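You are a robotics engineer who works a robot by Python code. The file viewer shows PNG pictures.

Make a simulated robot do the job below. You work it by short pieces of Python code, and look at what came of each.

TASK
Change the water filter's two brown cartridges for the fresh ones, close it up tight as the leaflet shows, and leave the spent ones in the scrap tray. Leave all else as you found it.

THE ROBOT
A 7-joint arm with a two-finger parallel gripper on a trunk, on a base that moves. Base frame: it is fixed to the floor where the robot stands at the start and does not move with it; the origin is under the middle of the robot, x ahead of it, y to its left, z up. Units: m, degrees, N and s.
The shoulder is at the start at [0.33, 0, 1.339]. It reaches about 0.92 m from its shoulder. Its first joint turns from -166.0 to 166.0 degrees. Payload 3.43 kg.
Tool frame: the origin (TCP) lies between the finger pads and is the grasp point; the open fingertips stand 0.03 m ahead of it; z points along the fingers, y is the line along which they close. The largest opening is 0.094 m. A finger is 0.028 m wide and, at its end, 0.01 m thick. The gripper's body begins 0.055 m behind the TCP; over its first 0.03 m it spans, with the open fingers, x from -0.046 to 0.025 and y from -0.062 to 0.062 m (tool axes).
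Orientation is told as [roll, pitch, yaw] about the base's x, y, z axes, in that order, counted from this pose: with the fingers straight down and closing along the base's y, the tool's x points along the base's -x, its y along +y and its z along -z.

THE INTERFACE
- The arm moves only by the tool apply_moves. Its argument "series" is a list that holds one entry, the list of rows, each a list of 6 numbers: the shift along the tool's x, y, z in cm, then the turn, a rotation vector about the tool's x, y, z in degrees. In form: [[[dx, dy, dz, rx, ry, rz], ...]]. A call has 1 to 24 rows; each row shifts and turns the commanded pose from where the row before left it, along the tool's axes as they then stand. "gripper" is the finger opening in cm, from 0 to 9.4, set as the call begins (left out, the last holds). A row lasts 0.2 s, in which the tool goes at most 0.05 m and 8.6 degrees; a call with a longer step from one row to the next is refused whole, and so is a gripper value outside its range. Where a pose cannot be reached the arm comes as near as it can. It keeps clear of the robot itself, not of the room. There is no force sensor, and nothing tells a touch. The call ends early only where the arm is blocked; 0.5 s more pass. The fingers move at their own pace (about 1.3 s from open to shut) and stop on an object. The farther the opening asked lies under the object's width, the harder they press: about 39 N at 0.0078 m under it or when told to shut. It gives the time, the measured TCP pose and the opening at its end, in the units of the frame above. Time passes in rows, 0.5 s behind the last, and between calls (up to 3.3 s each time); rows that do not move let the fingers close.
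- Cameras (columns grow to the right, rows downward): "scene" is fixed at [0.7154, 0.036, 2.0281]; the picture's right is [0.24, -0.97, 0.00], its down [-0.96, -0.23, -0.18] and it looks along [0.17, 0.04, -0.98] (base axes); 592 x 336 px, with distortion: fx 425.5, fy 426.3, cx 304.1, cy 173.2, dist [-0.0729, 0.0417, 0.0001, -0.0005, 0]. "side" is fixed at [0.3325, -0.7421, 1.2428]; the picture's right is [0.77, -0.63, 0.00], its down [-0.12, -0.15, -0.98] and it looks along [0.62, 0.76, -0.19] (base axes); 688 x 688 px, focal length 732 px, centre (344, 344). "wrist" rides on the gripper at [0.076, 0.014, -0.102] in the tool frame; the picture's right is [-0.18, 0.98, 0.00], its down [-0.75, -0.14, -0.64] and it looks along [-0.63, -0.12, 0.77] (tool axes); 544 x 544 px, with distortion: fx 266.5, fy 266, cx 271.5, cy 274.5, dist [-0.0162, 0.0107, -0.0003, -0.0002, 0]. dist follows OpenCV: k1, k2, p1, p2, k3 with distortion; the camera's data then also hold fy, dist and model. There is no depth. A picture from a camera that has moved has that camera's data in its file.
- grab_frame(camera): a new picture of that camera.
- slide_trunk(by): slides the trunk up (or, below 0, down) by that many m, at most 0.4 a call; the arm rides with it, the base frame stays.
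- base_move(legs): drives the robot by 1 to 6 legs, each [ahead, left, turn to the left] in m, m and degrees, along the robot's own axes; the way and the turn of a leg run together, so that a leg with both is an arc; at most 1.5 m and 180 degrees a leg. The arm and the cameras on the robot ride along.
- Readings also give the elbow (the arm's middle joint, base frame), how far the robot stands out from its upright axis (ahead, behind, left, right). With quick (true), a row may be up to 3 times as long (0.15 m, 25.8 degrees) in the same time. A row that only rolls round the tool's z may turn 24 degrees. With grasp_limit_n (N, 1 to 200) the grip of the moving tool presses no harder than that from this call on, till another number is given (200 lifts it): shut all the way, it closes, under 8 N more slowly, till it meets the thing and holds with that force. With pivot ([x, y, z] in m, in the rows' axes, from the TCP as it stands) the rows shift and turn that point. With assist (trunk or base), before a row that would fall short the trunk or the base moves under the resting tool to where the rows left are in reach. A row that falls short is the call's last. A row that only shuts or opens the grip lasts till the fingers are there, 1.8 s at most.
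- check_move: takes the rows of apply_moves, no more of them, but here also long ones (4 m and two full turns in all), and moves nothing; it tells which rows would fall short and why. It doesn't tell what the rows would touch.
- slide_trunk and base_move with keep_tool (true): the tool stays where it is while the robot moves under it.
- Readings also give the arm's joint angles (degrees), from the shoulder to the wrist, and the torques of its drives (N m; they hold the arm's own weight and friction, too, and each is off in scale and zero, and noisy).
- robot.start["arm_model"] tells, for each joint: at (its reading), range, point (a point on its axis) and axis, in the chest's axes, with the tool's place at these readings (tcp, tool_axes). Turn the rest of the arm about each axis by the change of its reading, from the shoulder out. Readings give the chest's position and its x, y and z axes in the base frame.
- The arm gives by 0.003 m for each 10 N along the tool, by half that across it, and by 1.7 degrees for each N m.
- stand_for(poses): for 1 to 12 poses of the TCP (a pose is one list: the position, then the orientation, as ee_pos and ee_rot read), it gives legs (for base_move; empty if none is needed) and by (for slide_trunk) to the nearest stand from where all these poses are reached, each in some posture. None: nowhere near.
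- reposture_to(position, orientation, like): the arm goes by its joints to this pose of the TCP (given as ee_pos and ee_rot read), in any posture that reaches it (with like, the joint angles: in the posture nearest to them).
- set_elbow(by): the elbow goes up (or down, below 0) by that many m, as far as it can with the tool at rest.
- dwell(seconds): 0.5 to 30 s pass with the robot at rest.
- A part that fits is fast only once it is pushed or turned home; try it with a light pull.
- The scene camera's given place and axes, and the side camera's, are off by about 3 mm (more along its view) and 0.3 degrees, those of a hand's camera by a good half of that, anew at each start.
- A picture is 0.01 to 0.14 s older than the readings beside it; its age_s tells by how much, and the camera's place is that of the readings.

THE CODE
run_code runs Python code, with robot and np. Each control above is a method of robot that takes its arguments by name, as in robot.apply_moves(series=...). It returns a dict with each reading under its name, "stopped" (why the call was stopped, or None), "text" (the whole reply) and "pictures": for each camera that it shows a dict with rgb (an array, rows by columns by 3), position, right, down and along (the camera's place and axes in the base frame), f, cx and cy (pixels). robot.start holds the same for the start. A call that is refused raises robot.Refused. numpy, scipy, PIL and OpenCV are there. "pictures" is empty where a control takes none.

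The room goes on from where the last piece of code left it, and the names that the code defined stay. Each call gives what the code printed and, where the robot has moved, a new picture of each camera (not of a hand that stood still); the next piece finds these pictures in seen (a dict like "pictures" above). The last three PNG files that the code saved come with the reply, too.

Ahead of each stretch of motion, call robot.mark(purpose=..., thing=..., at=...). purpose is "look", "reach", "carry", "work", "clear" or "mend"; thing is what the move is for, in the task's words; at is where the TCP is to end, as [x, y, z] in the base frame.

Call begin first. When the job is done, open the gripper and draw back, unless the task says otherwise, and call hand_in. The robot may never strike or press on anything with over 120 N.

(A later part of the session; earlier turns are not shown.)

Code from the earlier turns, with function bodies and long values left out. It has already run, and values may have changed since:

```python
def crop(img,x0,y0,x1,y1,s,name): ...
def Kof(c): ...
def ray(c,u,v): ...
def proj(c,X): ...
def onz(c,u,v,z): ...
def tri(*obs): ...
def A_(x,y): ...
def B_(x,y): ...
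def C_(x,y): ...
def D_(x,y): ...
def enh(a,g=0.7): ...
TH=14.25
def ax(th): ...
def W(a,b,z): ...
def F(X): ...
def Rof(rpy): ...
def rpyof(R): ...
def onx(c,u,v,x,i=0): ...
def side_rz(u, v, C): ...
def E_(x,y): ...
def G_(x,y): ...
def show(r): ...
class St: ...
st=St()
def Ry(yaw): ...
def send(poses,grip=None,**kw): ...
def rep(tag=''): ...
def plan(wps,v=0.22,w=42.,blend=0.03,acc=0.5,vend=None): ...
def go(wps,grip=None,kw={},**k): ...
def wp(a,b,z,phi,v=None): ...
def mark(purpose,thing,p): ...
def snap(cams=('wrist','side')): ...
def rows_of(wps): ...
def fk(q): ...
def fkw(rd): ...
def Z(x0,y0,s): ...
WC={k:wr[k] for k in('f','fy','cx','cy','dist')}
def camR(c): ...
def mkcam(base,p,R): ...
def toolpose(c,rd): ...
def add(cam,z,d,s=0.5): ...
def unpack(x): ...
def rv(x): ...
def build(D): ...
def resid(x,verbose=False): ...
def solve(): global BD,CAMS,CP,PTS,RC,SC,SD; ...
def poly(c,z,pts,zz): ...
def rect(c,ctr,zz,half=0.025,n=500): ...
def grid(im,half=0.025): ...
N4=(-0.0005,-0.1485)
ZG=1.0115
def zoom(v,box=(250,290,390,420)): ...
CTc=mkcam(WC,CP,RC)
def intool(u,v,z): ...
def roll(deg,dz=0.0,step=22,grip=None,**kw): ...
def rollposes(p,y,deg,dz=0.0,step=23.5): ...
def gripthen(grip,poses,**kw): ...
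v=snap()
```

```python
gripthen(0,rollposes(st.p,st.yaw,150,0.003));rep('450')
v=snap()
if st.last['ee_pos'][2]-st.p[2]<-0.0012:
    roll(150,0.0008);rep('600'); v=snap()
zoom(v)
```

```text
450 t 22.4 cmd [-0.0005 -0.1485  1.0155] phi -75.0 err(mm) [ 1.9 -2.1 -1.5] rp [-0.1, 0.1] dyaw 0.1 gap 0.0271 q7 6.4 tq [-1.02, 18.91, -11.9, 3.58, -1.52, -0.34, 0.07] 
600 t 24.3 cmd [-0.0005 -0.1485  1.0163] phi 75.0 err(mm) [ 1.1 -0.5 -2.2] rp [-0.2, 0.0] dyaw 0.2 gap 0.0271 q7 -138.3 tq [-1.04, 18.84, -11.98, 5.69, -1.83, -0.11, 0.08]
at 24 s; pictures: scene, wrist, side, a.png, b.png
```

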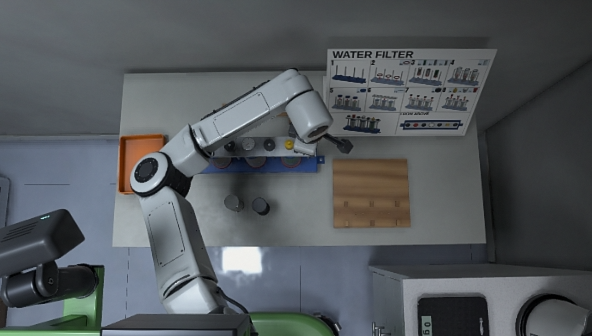

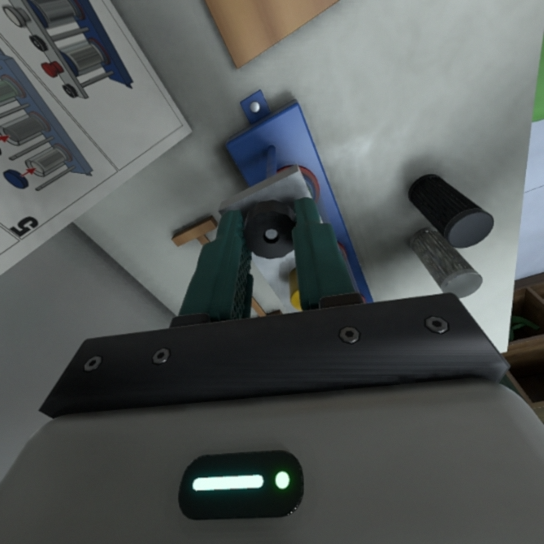

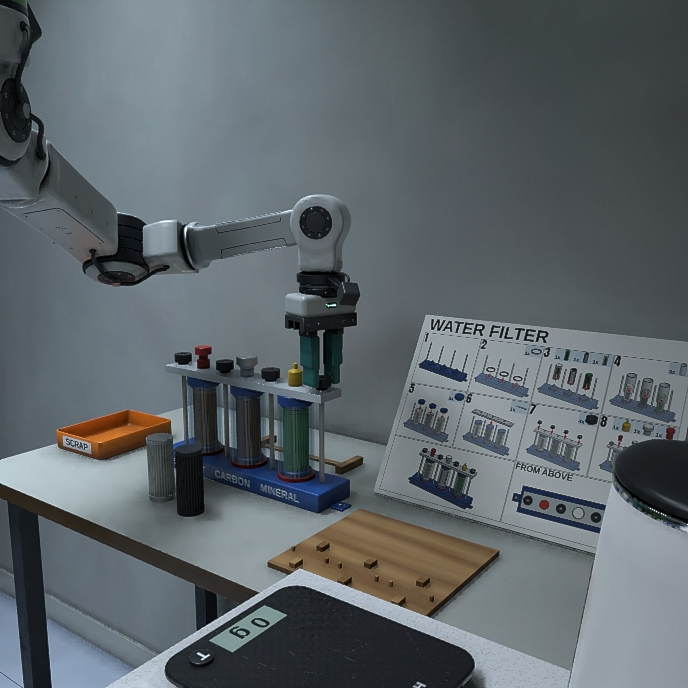

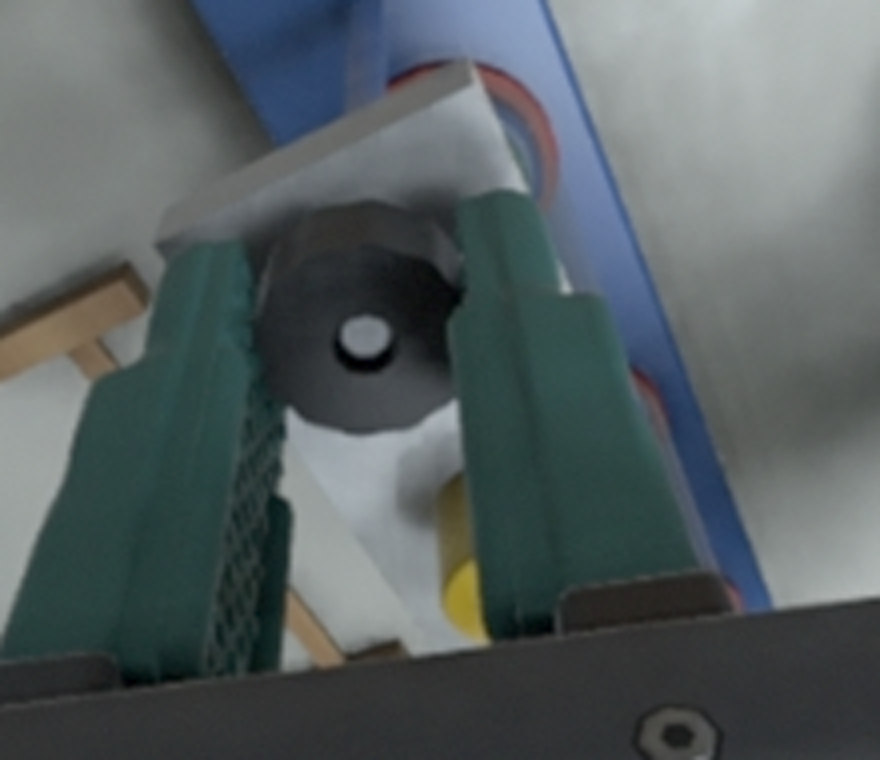

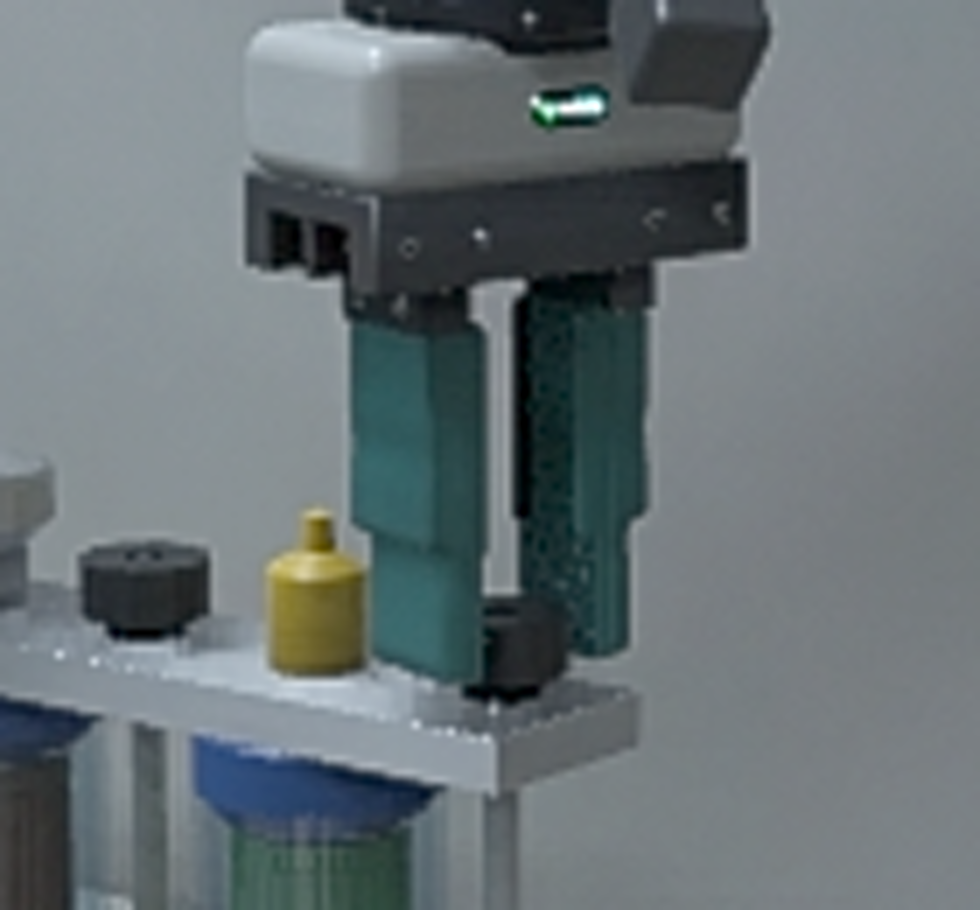

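```python
gripthen(3.6,rollposes(st.p,st.yaw,-300,1.0137-st.p[2]));rep('back')
gripthen(0,rollposes(st.p,st.yaw,150,0.0038));rep('750')
v=snap()
if st.last['ee_pos'][2]-st.p[2]<-0.0016:
    roll(150,0.0006);rep('900'); v=snap()
zoom(v)
```

```text
back t 28.3 cmd [-0.0005 -0.1485  1.0137] phi -225.0 err(mm) [ 0.8 -0.9  0.7] rp [0.1, -0.2] dyaw -0.2 gap 0.0361 q7 155.0 tq [0.29, 17.89, -10.76, 2.09, -1.06, 0.06, 0.06] 
750 t 31.0 cmd [-0.0005 -0.1485  1.0175] phi -75.0 err(mm) [ 1.  -0.7 -3. ] rp [0.1, 0.0] dyaw -0.1 gap 0.0268 q7 6.2 tq [-0.47, 19.0, -12.05, 3.98, -1.86, -0.28, 0.03] 
900 t 32.9 cmd [-0.0005 -0.1485  1.0181] phi 75.0 err(mm) [ 0.8  0.1 -3.9] rp [0.1, -0.1] dyaw -0.2 gap 0.0268 q7 -138.7 tq [-0.04, 17.63, -11.07, 6.02, -1.92, -0.18, 0.06]
at 33 s; pictures: scene, wrist, side, a.png, b.png
```

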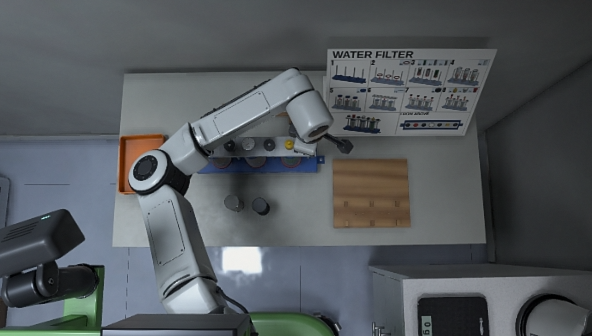

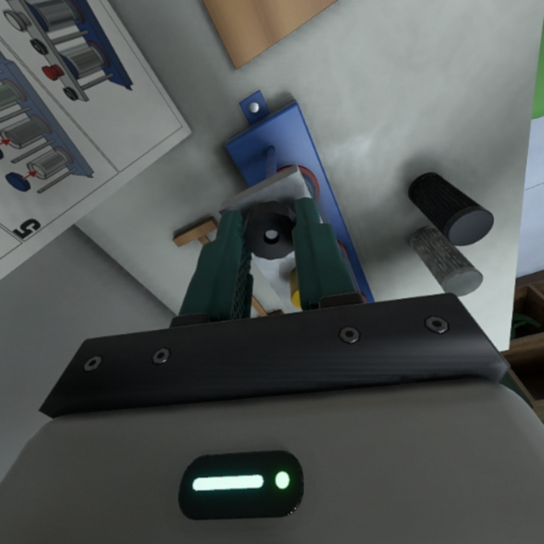

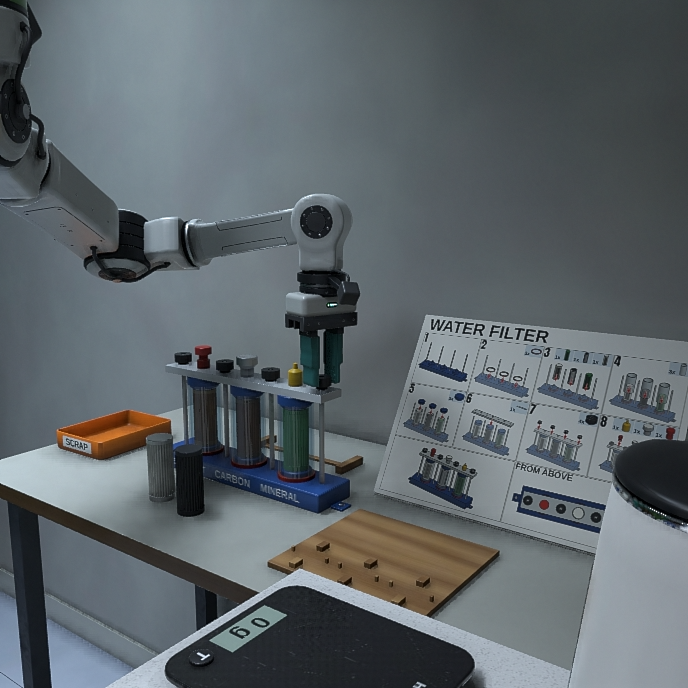

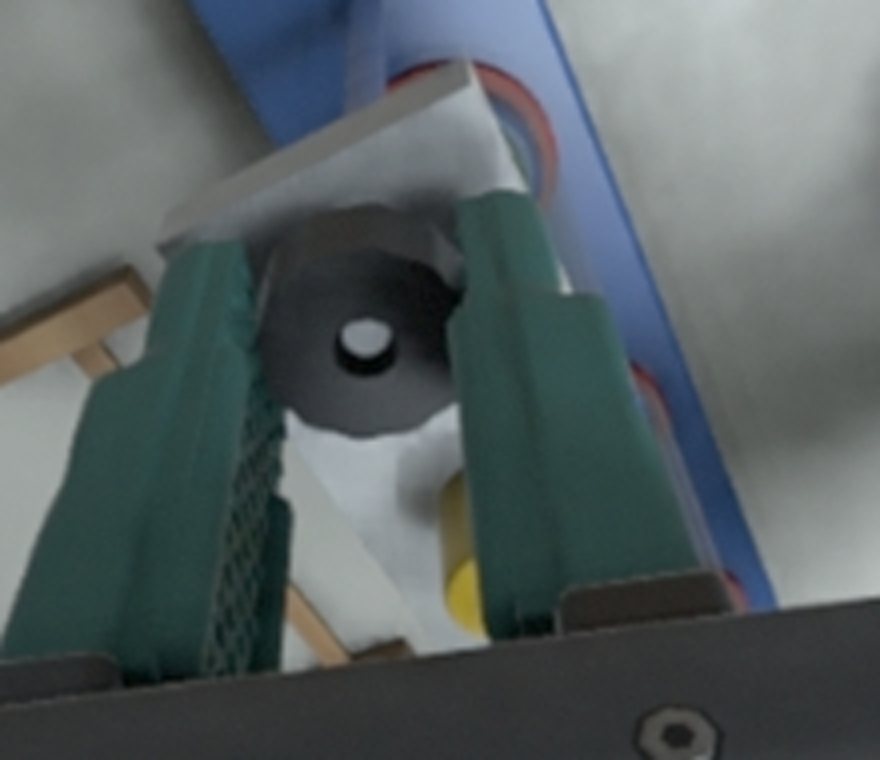

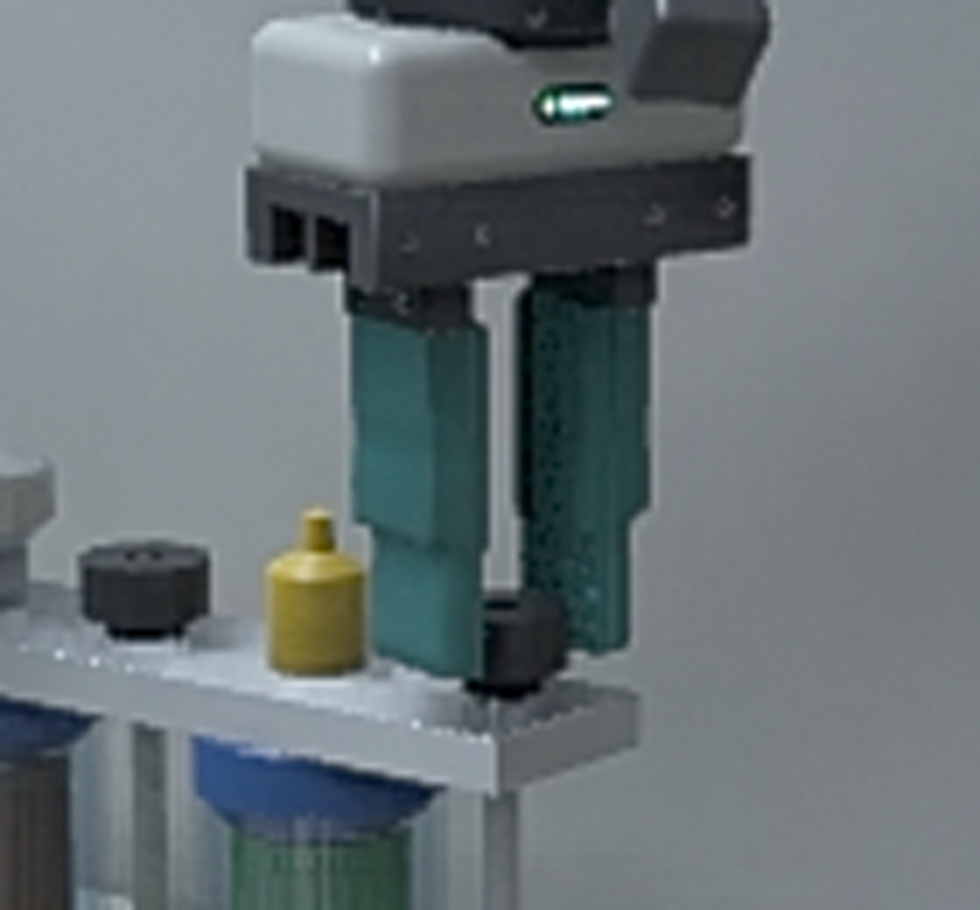

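```python
print(robot.check_move(series=rows_of([(st.p,TH+105)]))['text'])
turned=900
def stroke(zg,back,fwd,pull=0.003):
    gripthen(3.6,rollposes(st.p,st.yaw,-back,zg-st.p[2]))
    ps=rollposes(st.p,st.yaw,fwd,0.00125*fwd/360)
    ps=[(p+np.array([0,0,pull*min(1,(i+1)/5)]),y) for i,(p,y) in enumerate(ps)]
    gripthen(0,ps)
    return st.last['ee_pos'][2]-st.p[2]
e=stroke(ZG+turned/360*0.00125,300,330);turned+=330;rep(str(turned));print(st.last['elbow'],st.last['joint angles'])
v=snap();zoom(v)
```

```text
every row is in reach
1230 t 41.4 cmd [-0.0005 -0.1485  1.0188] phi 105.0 err(mm) [ 0.3  0.1 -0.2] rp [0.2, 0.1] dyaw -0.2 gap 0.0268 q7 -167.4 tq [-0.44, 17.7, -9.07, 4.4, -1.08, 0.12, 0.09] 
[0.7763, 0.353, 1.1669] [-33.8, 61.6, 81.4, 101.6, -63.3, -102.9, -167.4]
at 41 s; pictures: scene, wrist, side, a.png, b.png
```

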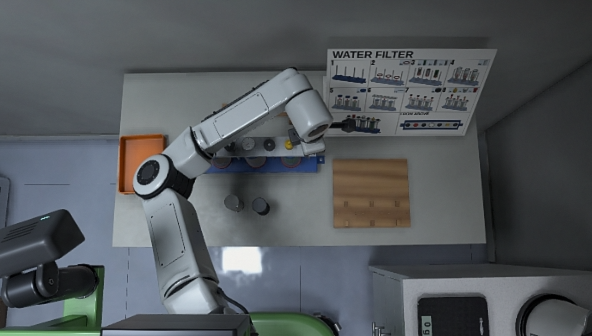

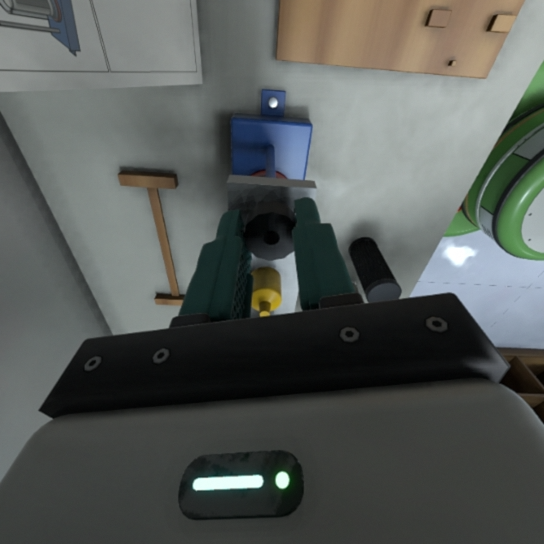

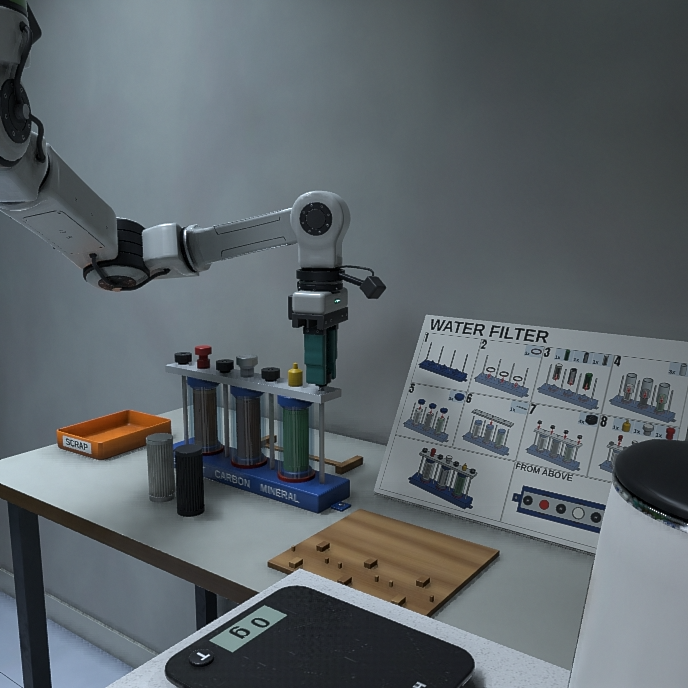

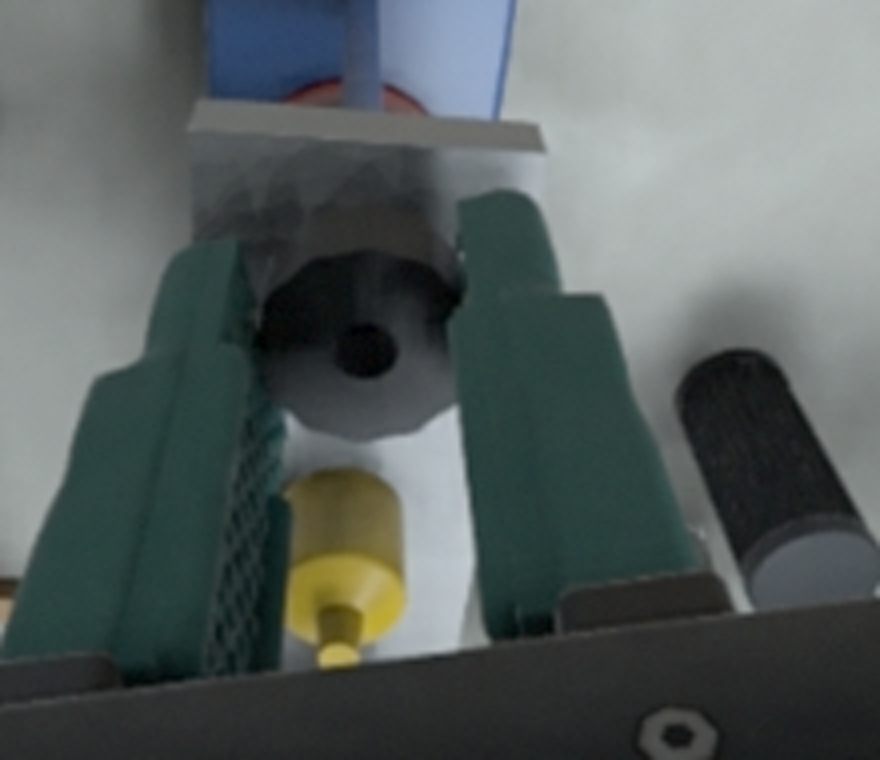

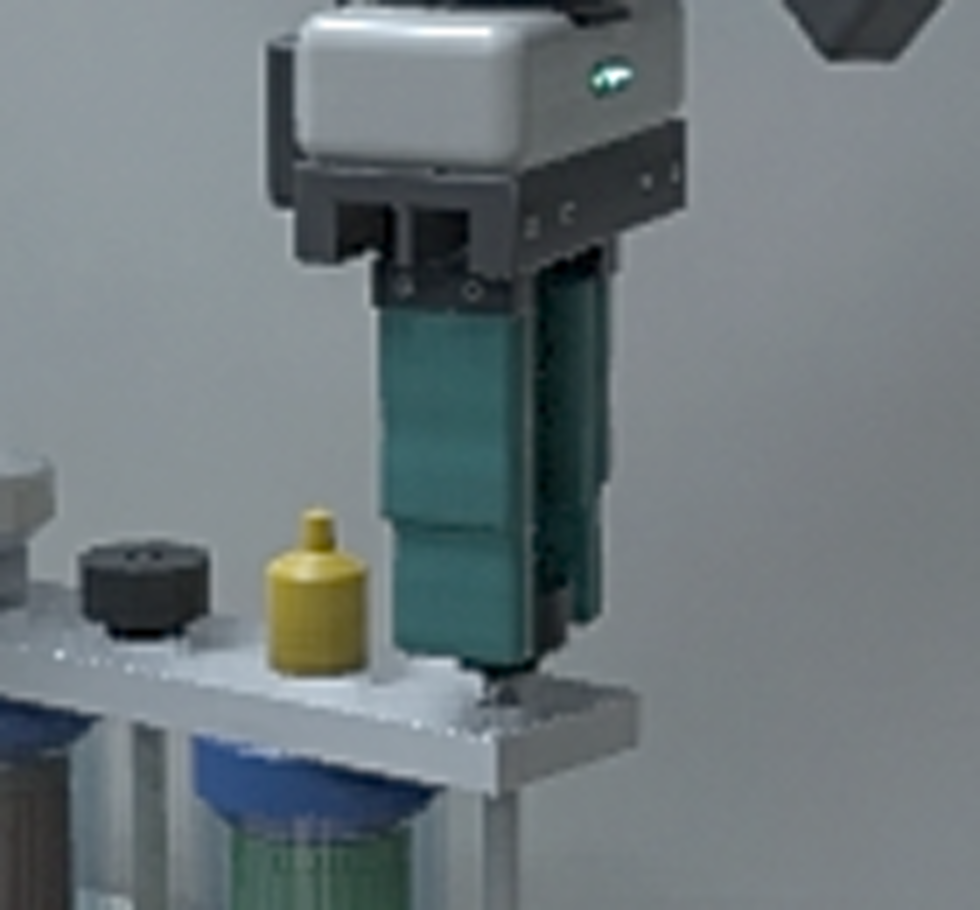

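```python
SPOT={4:(-0.04,-0.35),3:(-0.09,-0.35),2:(-0.04,-0.27),1:(-0.09,-0.27)}
ZB=0.843
mark('carry','right-hand nut',W(*SPOT[4],ZB))
path=[wp(*N4,1.055,105,0.1),wp(-0.035,-0.31,1.0,30),wp(*SPOT[4],0.90,0),wp(*SPOT[4],ZB,0,0.1)]
try:
    go(path,w=100.,blend=[0.018,0.06,0.03])
except robot.Refused as e:
    print('refused',e); go(path,blend=[0.018,0.06,0.03])
print(st.last['elbow'],st.last['joint angles'])
v=snap();zoom(v,(330,440,490,600))
```

```text
refused row 3 steps farther than a row can; nothing moved
18 rows t 45.4 cmd [-0.04  -0.35   0.843] phi 0.0 err(mm) [-0.2  0.7  1.9] rp [0.2, 0.2] dyaw -0.1 gap 0.0268 q7 -73.4 tq [-0.49, 18.01, -8.18, 4.09, -0.95, 0.4, 0.11] 
[0.8451, 0.1703, 1.1475] [0.6, 58.8, 93.6, 68.4, -61.7, -76.2, -73.4]
at 45 s; pictures: scene, wrist, side, a.png, b.png
```

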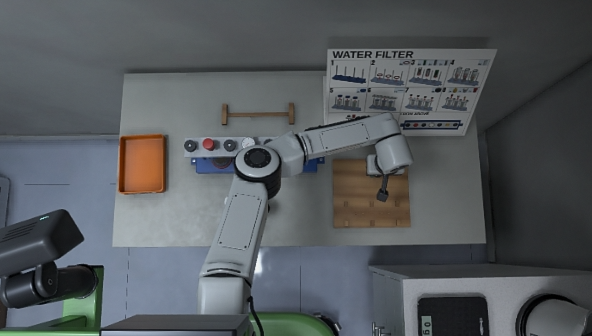

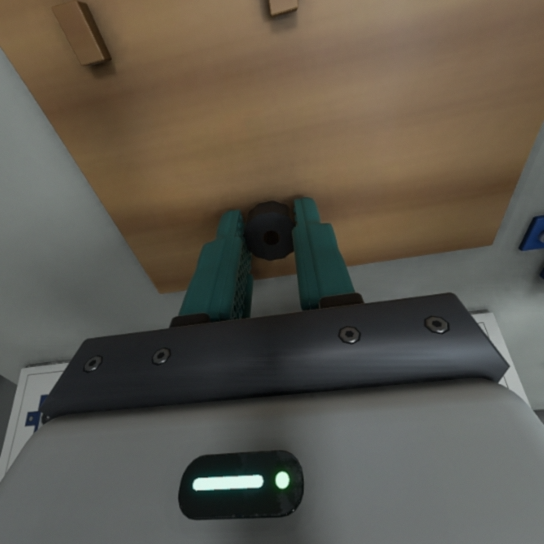

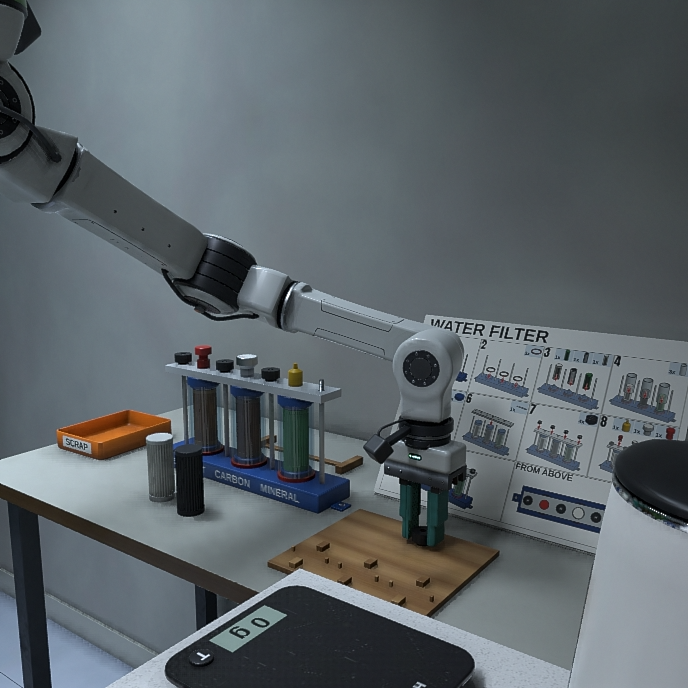

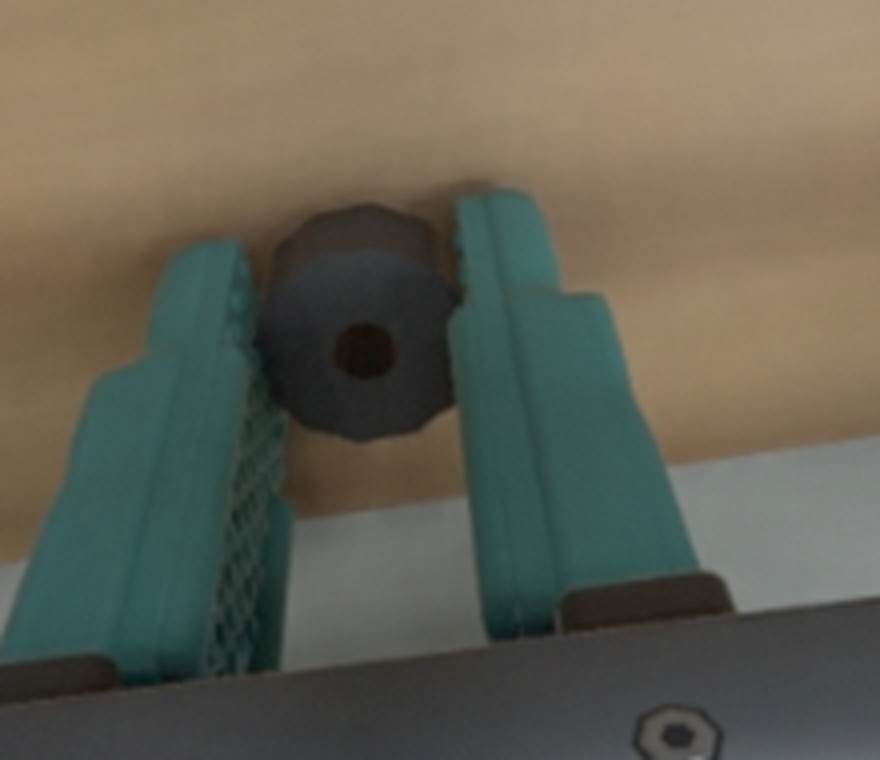

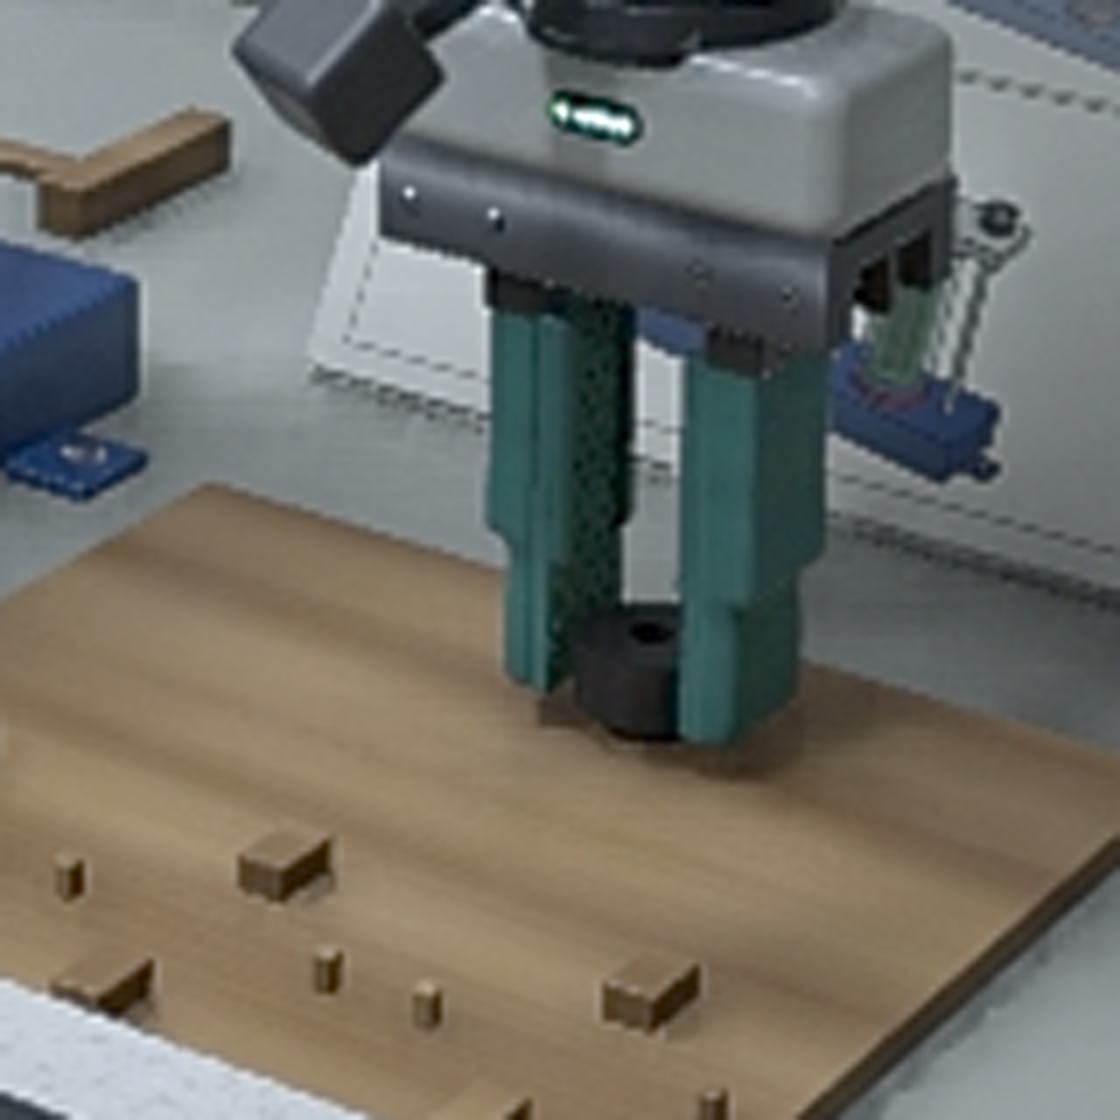

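```python
ZB=0.844
NUT={4:N4,3:(-0.0005,-0.0488),2:(-0.0007,0.0515),1:(-0.0008,0.1515)}
PLACED={4:(st.p.copy(),st.yaw,ZG)}
ZH=1.015
mark('clear','right-hand nut',st.p)
send([(st.p.copy(),st.yaw)],grip=3.5)
mark('reach','third nut',W(*NUT[3],ZH))
go([wp(*SPOT[4],0.93,-20),wp(-0.02,-0.24,1.06,-110),wp(*NUT[3],1.06,-215),wp(*NUT[3],1.035,-225,0.1),wp(*NUT[3],ZH,-225,0.06)],blend=[0.04,0.05,0.015,0.005])
print(st.last['elbow'],st.last['joint angles'])
v=snap();zoom(v,(210,290,350,420))
```

```text
31 rows t 53.8 cmd [-0.0005 -0.0488  1.015 ] phi -225.0 err(mm) [ 1.2 -0.5 -0.5] rp [-0.1, 0.0] dyaw -0.2 gap 0.0351 q7 164.9 tq [-0.9, 18.42, -10.1, 2.78, -1.03, 0.16, 0.06] 
[0.7406, 0.4348, 1.2927] [-46.5, 84.2, 103.6, 105.2, -80.6, -78.6, 164.9]
at 54 s; pictures: scene, wrist, side, a.png, b.png
```

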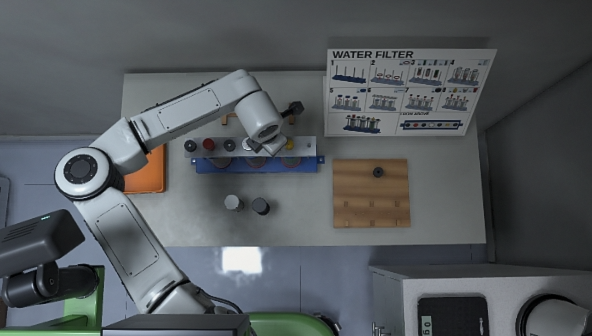

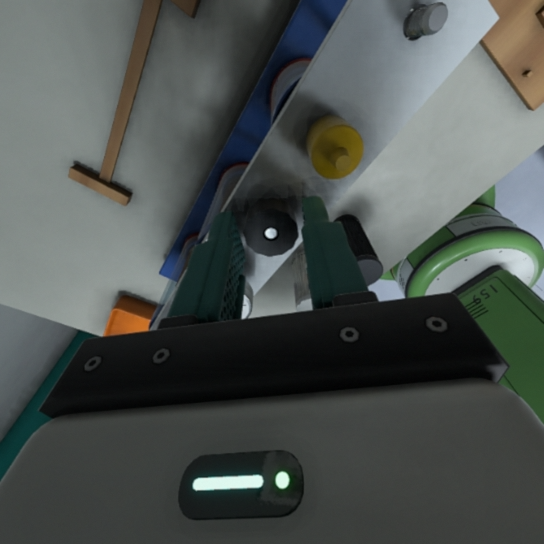

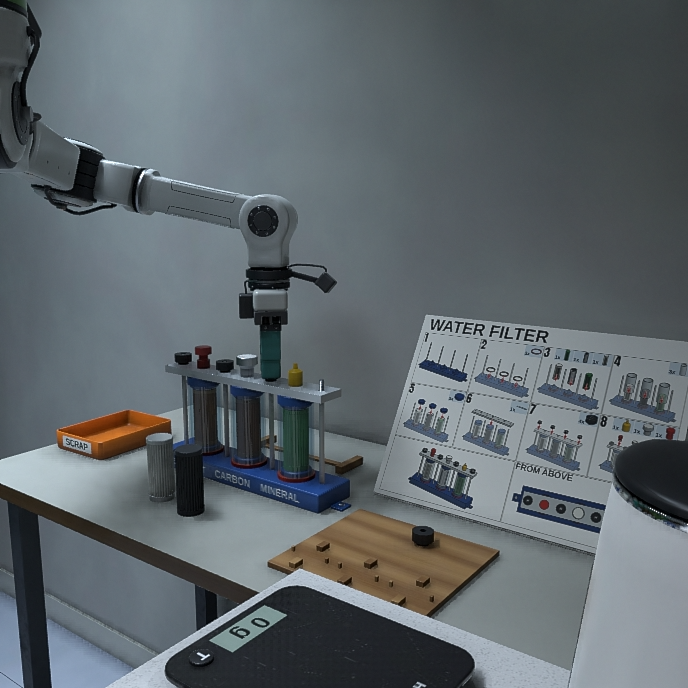

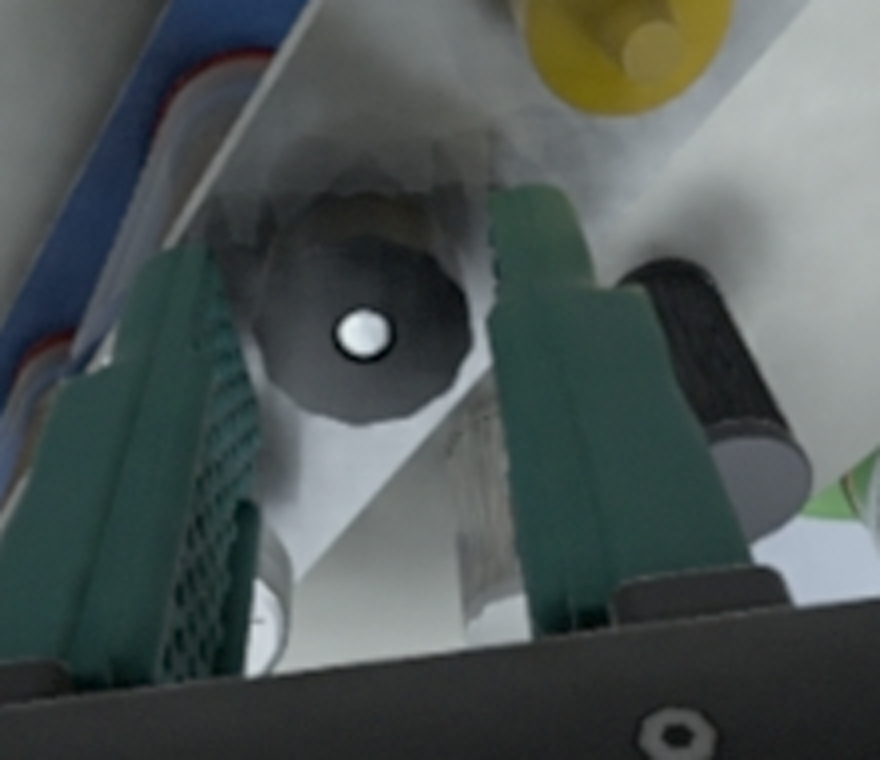

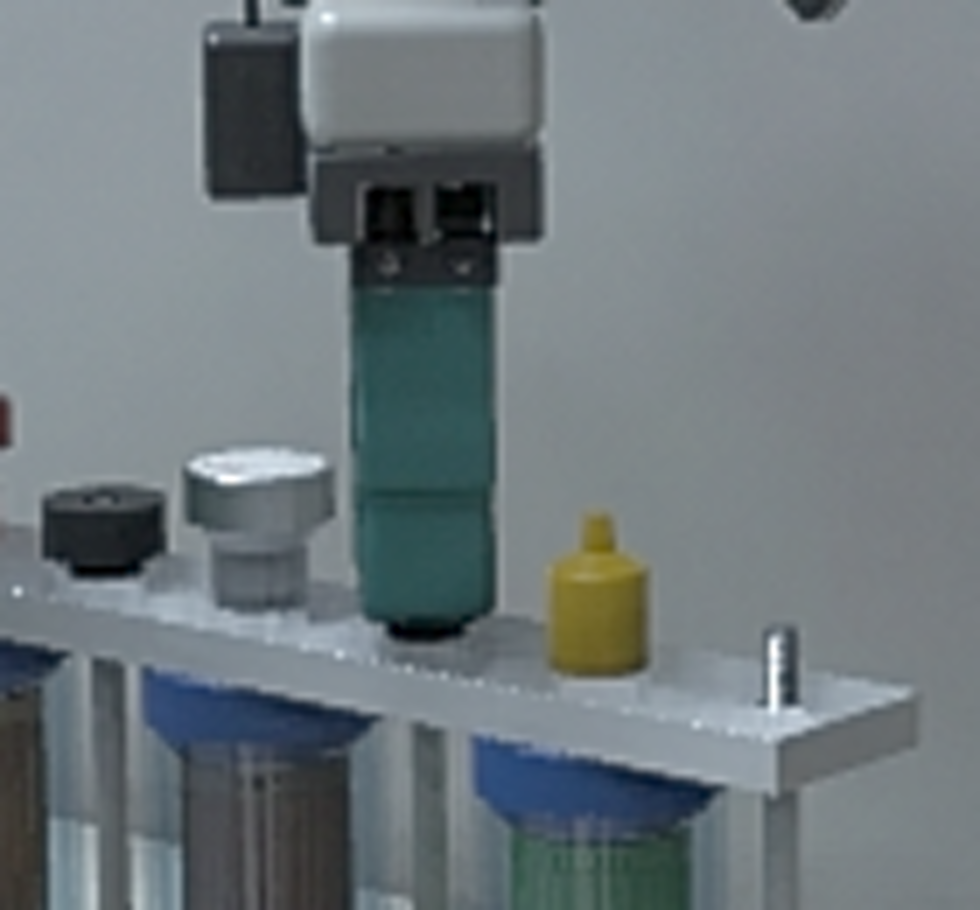

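```python
print('nut in tool',intool(*Z(180,150,4)(365,333),ZH-0.9928))
def fwd(deg,pull=0.0):
    ps=rollposes(st.p,st.yaw,deg,0.00125*deg/360)
    ps=[(p+np.array([0,0,pull*min(1,(i+1)/5)]),y) for i,(p,y) in enumerate(ps)]
    gripthen(0,ps); return st.last['ee_pos'][2]-st.p[2]
def back(deg,z,g=3.4): gripthen(g,rollposes(st.p,st.yaw,-deg,z-st.p[2]))
mark('work','third nut',st.p)
fwd(330);rep('330')
back(330,ZH+0.00115);rep('back')
v=snap();zoom(v,(210,290,350,420))
```

```text
nut in tool [-0.0006 -0.0003  0.0222]
330 t 58.0 cmd [-0.0005 -0.0488  1.0161] phi 105.0 err(mm) [ 0.7  0.  -0.1] rp [0.0, 0.0] dyaw -0.4 gap 0.0274 q7 -156.3 tq [-0.15, 17.53, -11.25, 4.74, -0.86, 0.26, 0.02] 
back t 62.4 cmd [-0.0005 -0.0488  1.0161] phi -225.0 err(mm) [ 1.9 -0.9  2. ] rp [0.0, 0.0] dyaw -0.2 gap 0.0341 q7 164.6 tq [-0.83, 17.59, -10.07, 1.48, -0.88, 0.12, 0.05]
at 62 s; pictures: scene, wrist, side, a.png, b.png
```

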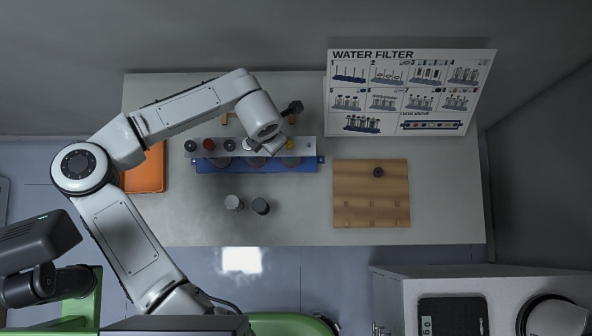

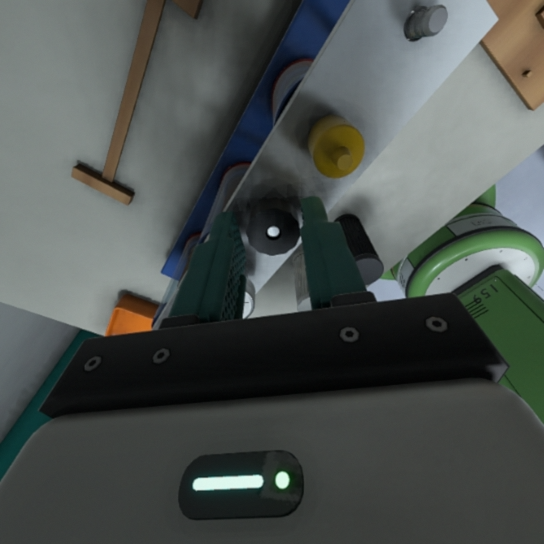

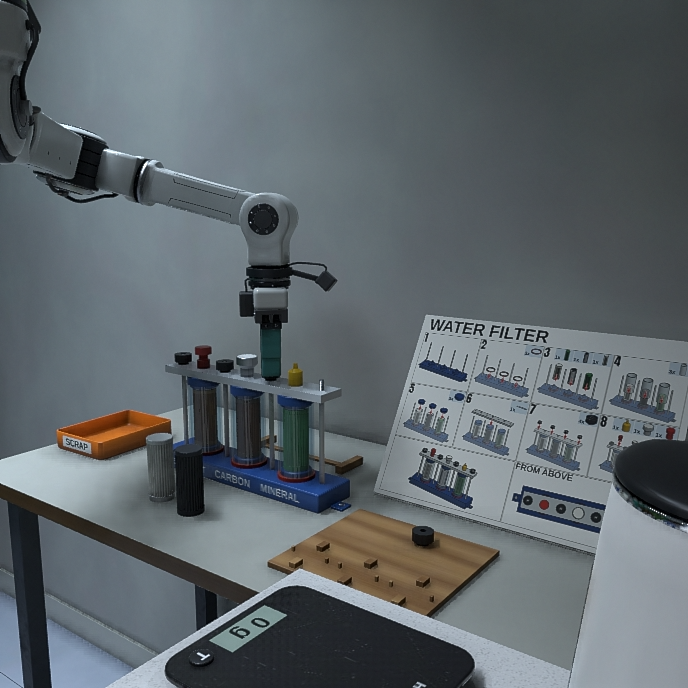

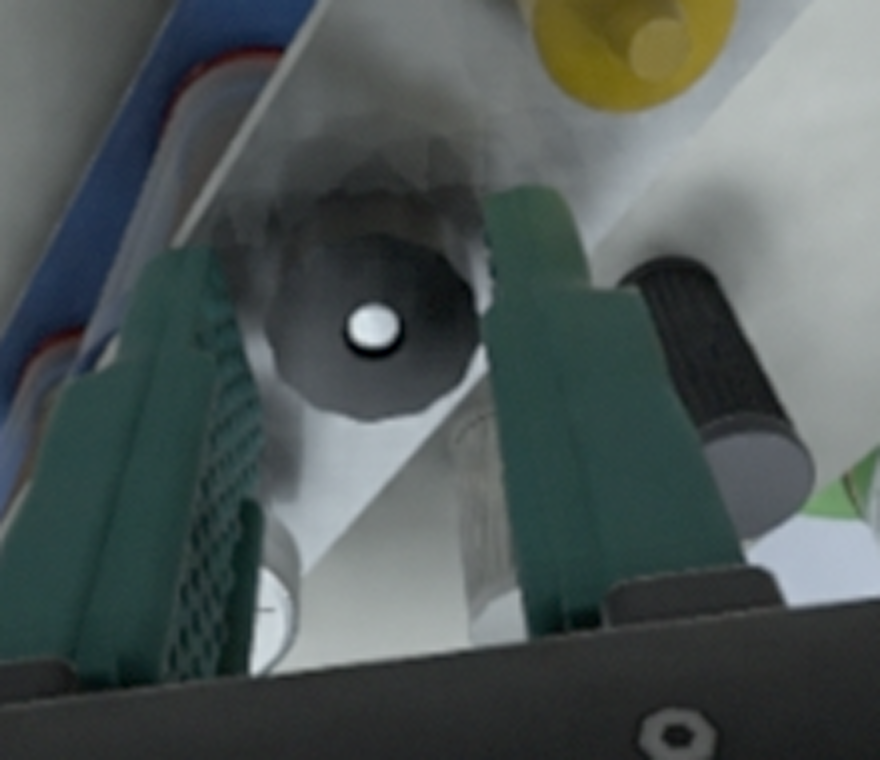

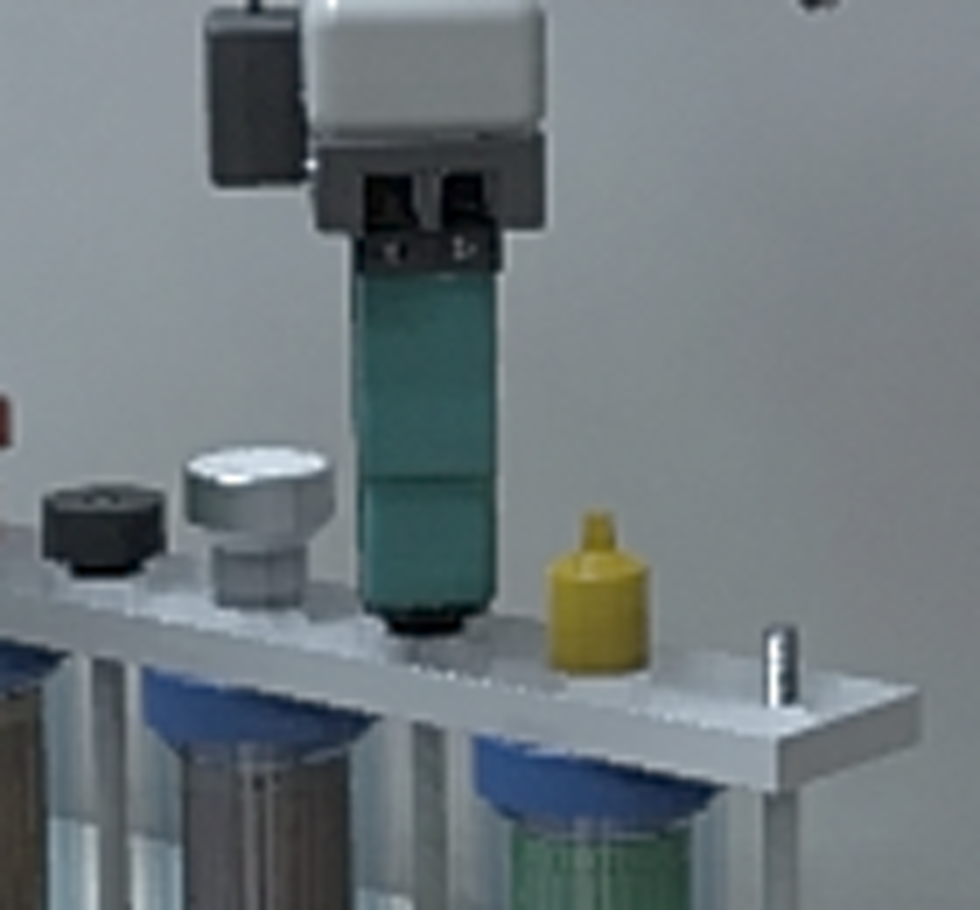

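```python
fwd(330);rep('660')
back(330,ZH+0.0018)
e=fwd(330,0.003);rep('990')
if e<-0.0016:
    back(150,ZH+0.003)
    e=fwd(120,0.0035);rep('1110')
v=snap();zoom(v,(210,290,350,420))
```

```text
660 t 66.6 cmd [-0.0005 -0.0488  1.0173] phi 105.0 err(mm) [ 0.4 -1.3  0.8] rp [0.1, 0.1] dyaw -0.3 gap 0.0271 q7 -156.0 tq [-2.24, 17.32, -10.78, 3.08, 0.24, 0.21, 0.03] 
990 t 75.1 cmd [-0.0005 -0.0488  1.0209] phi 105.0 err(mm) [-0.  -0.4 -3. ] rp [0.2, 0.1] dyaw -0.3 gap 0.027 q7 -158.5 tq [-2.31, 20.01, -13.7, 4.07, -0.78, 0.21, 0.1] 
1110 t 80.3 cmd [-0.0005 -0.0488  1.0219] phi 75.0 err(mm) [ 0.8 -0.6  1.3] rp [0.2, -0.1] dyaw -0.3 gap 0.0271 q7 -130.4 tq [-0.53, 16.58, -10.49, 3.27, -0.66, 0.54, 0.02]
at 80 s; pictures: scene, wrist, side, a.png, b.png
```

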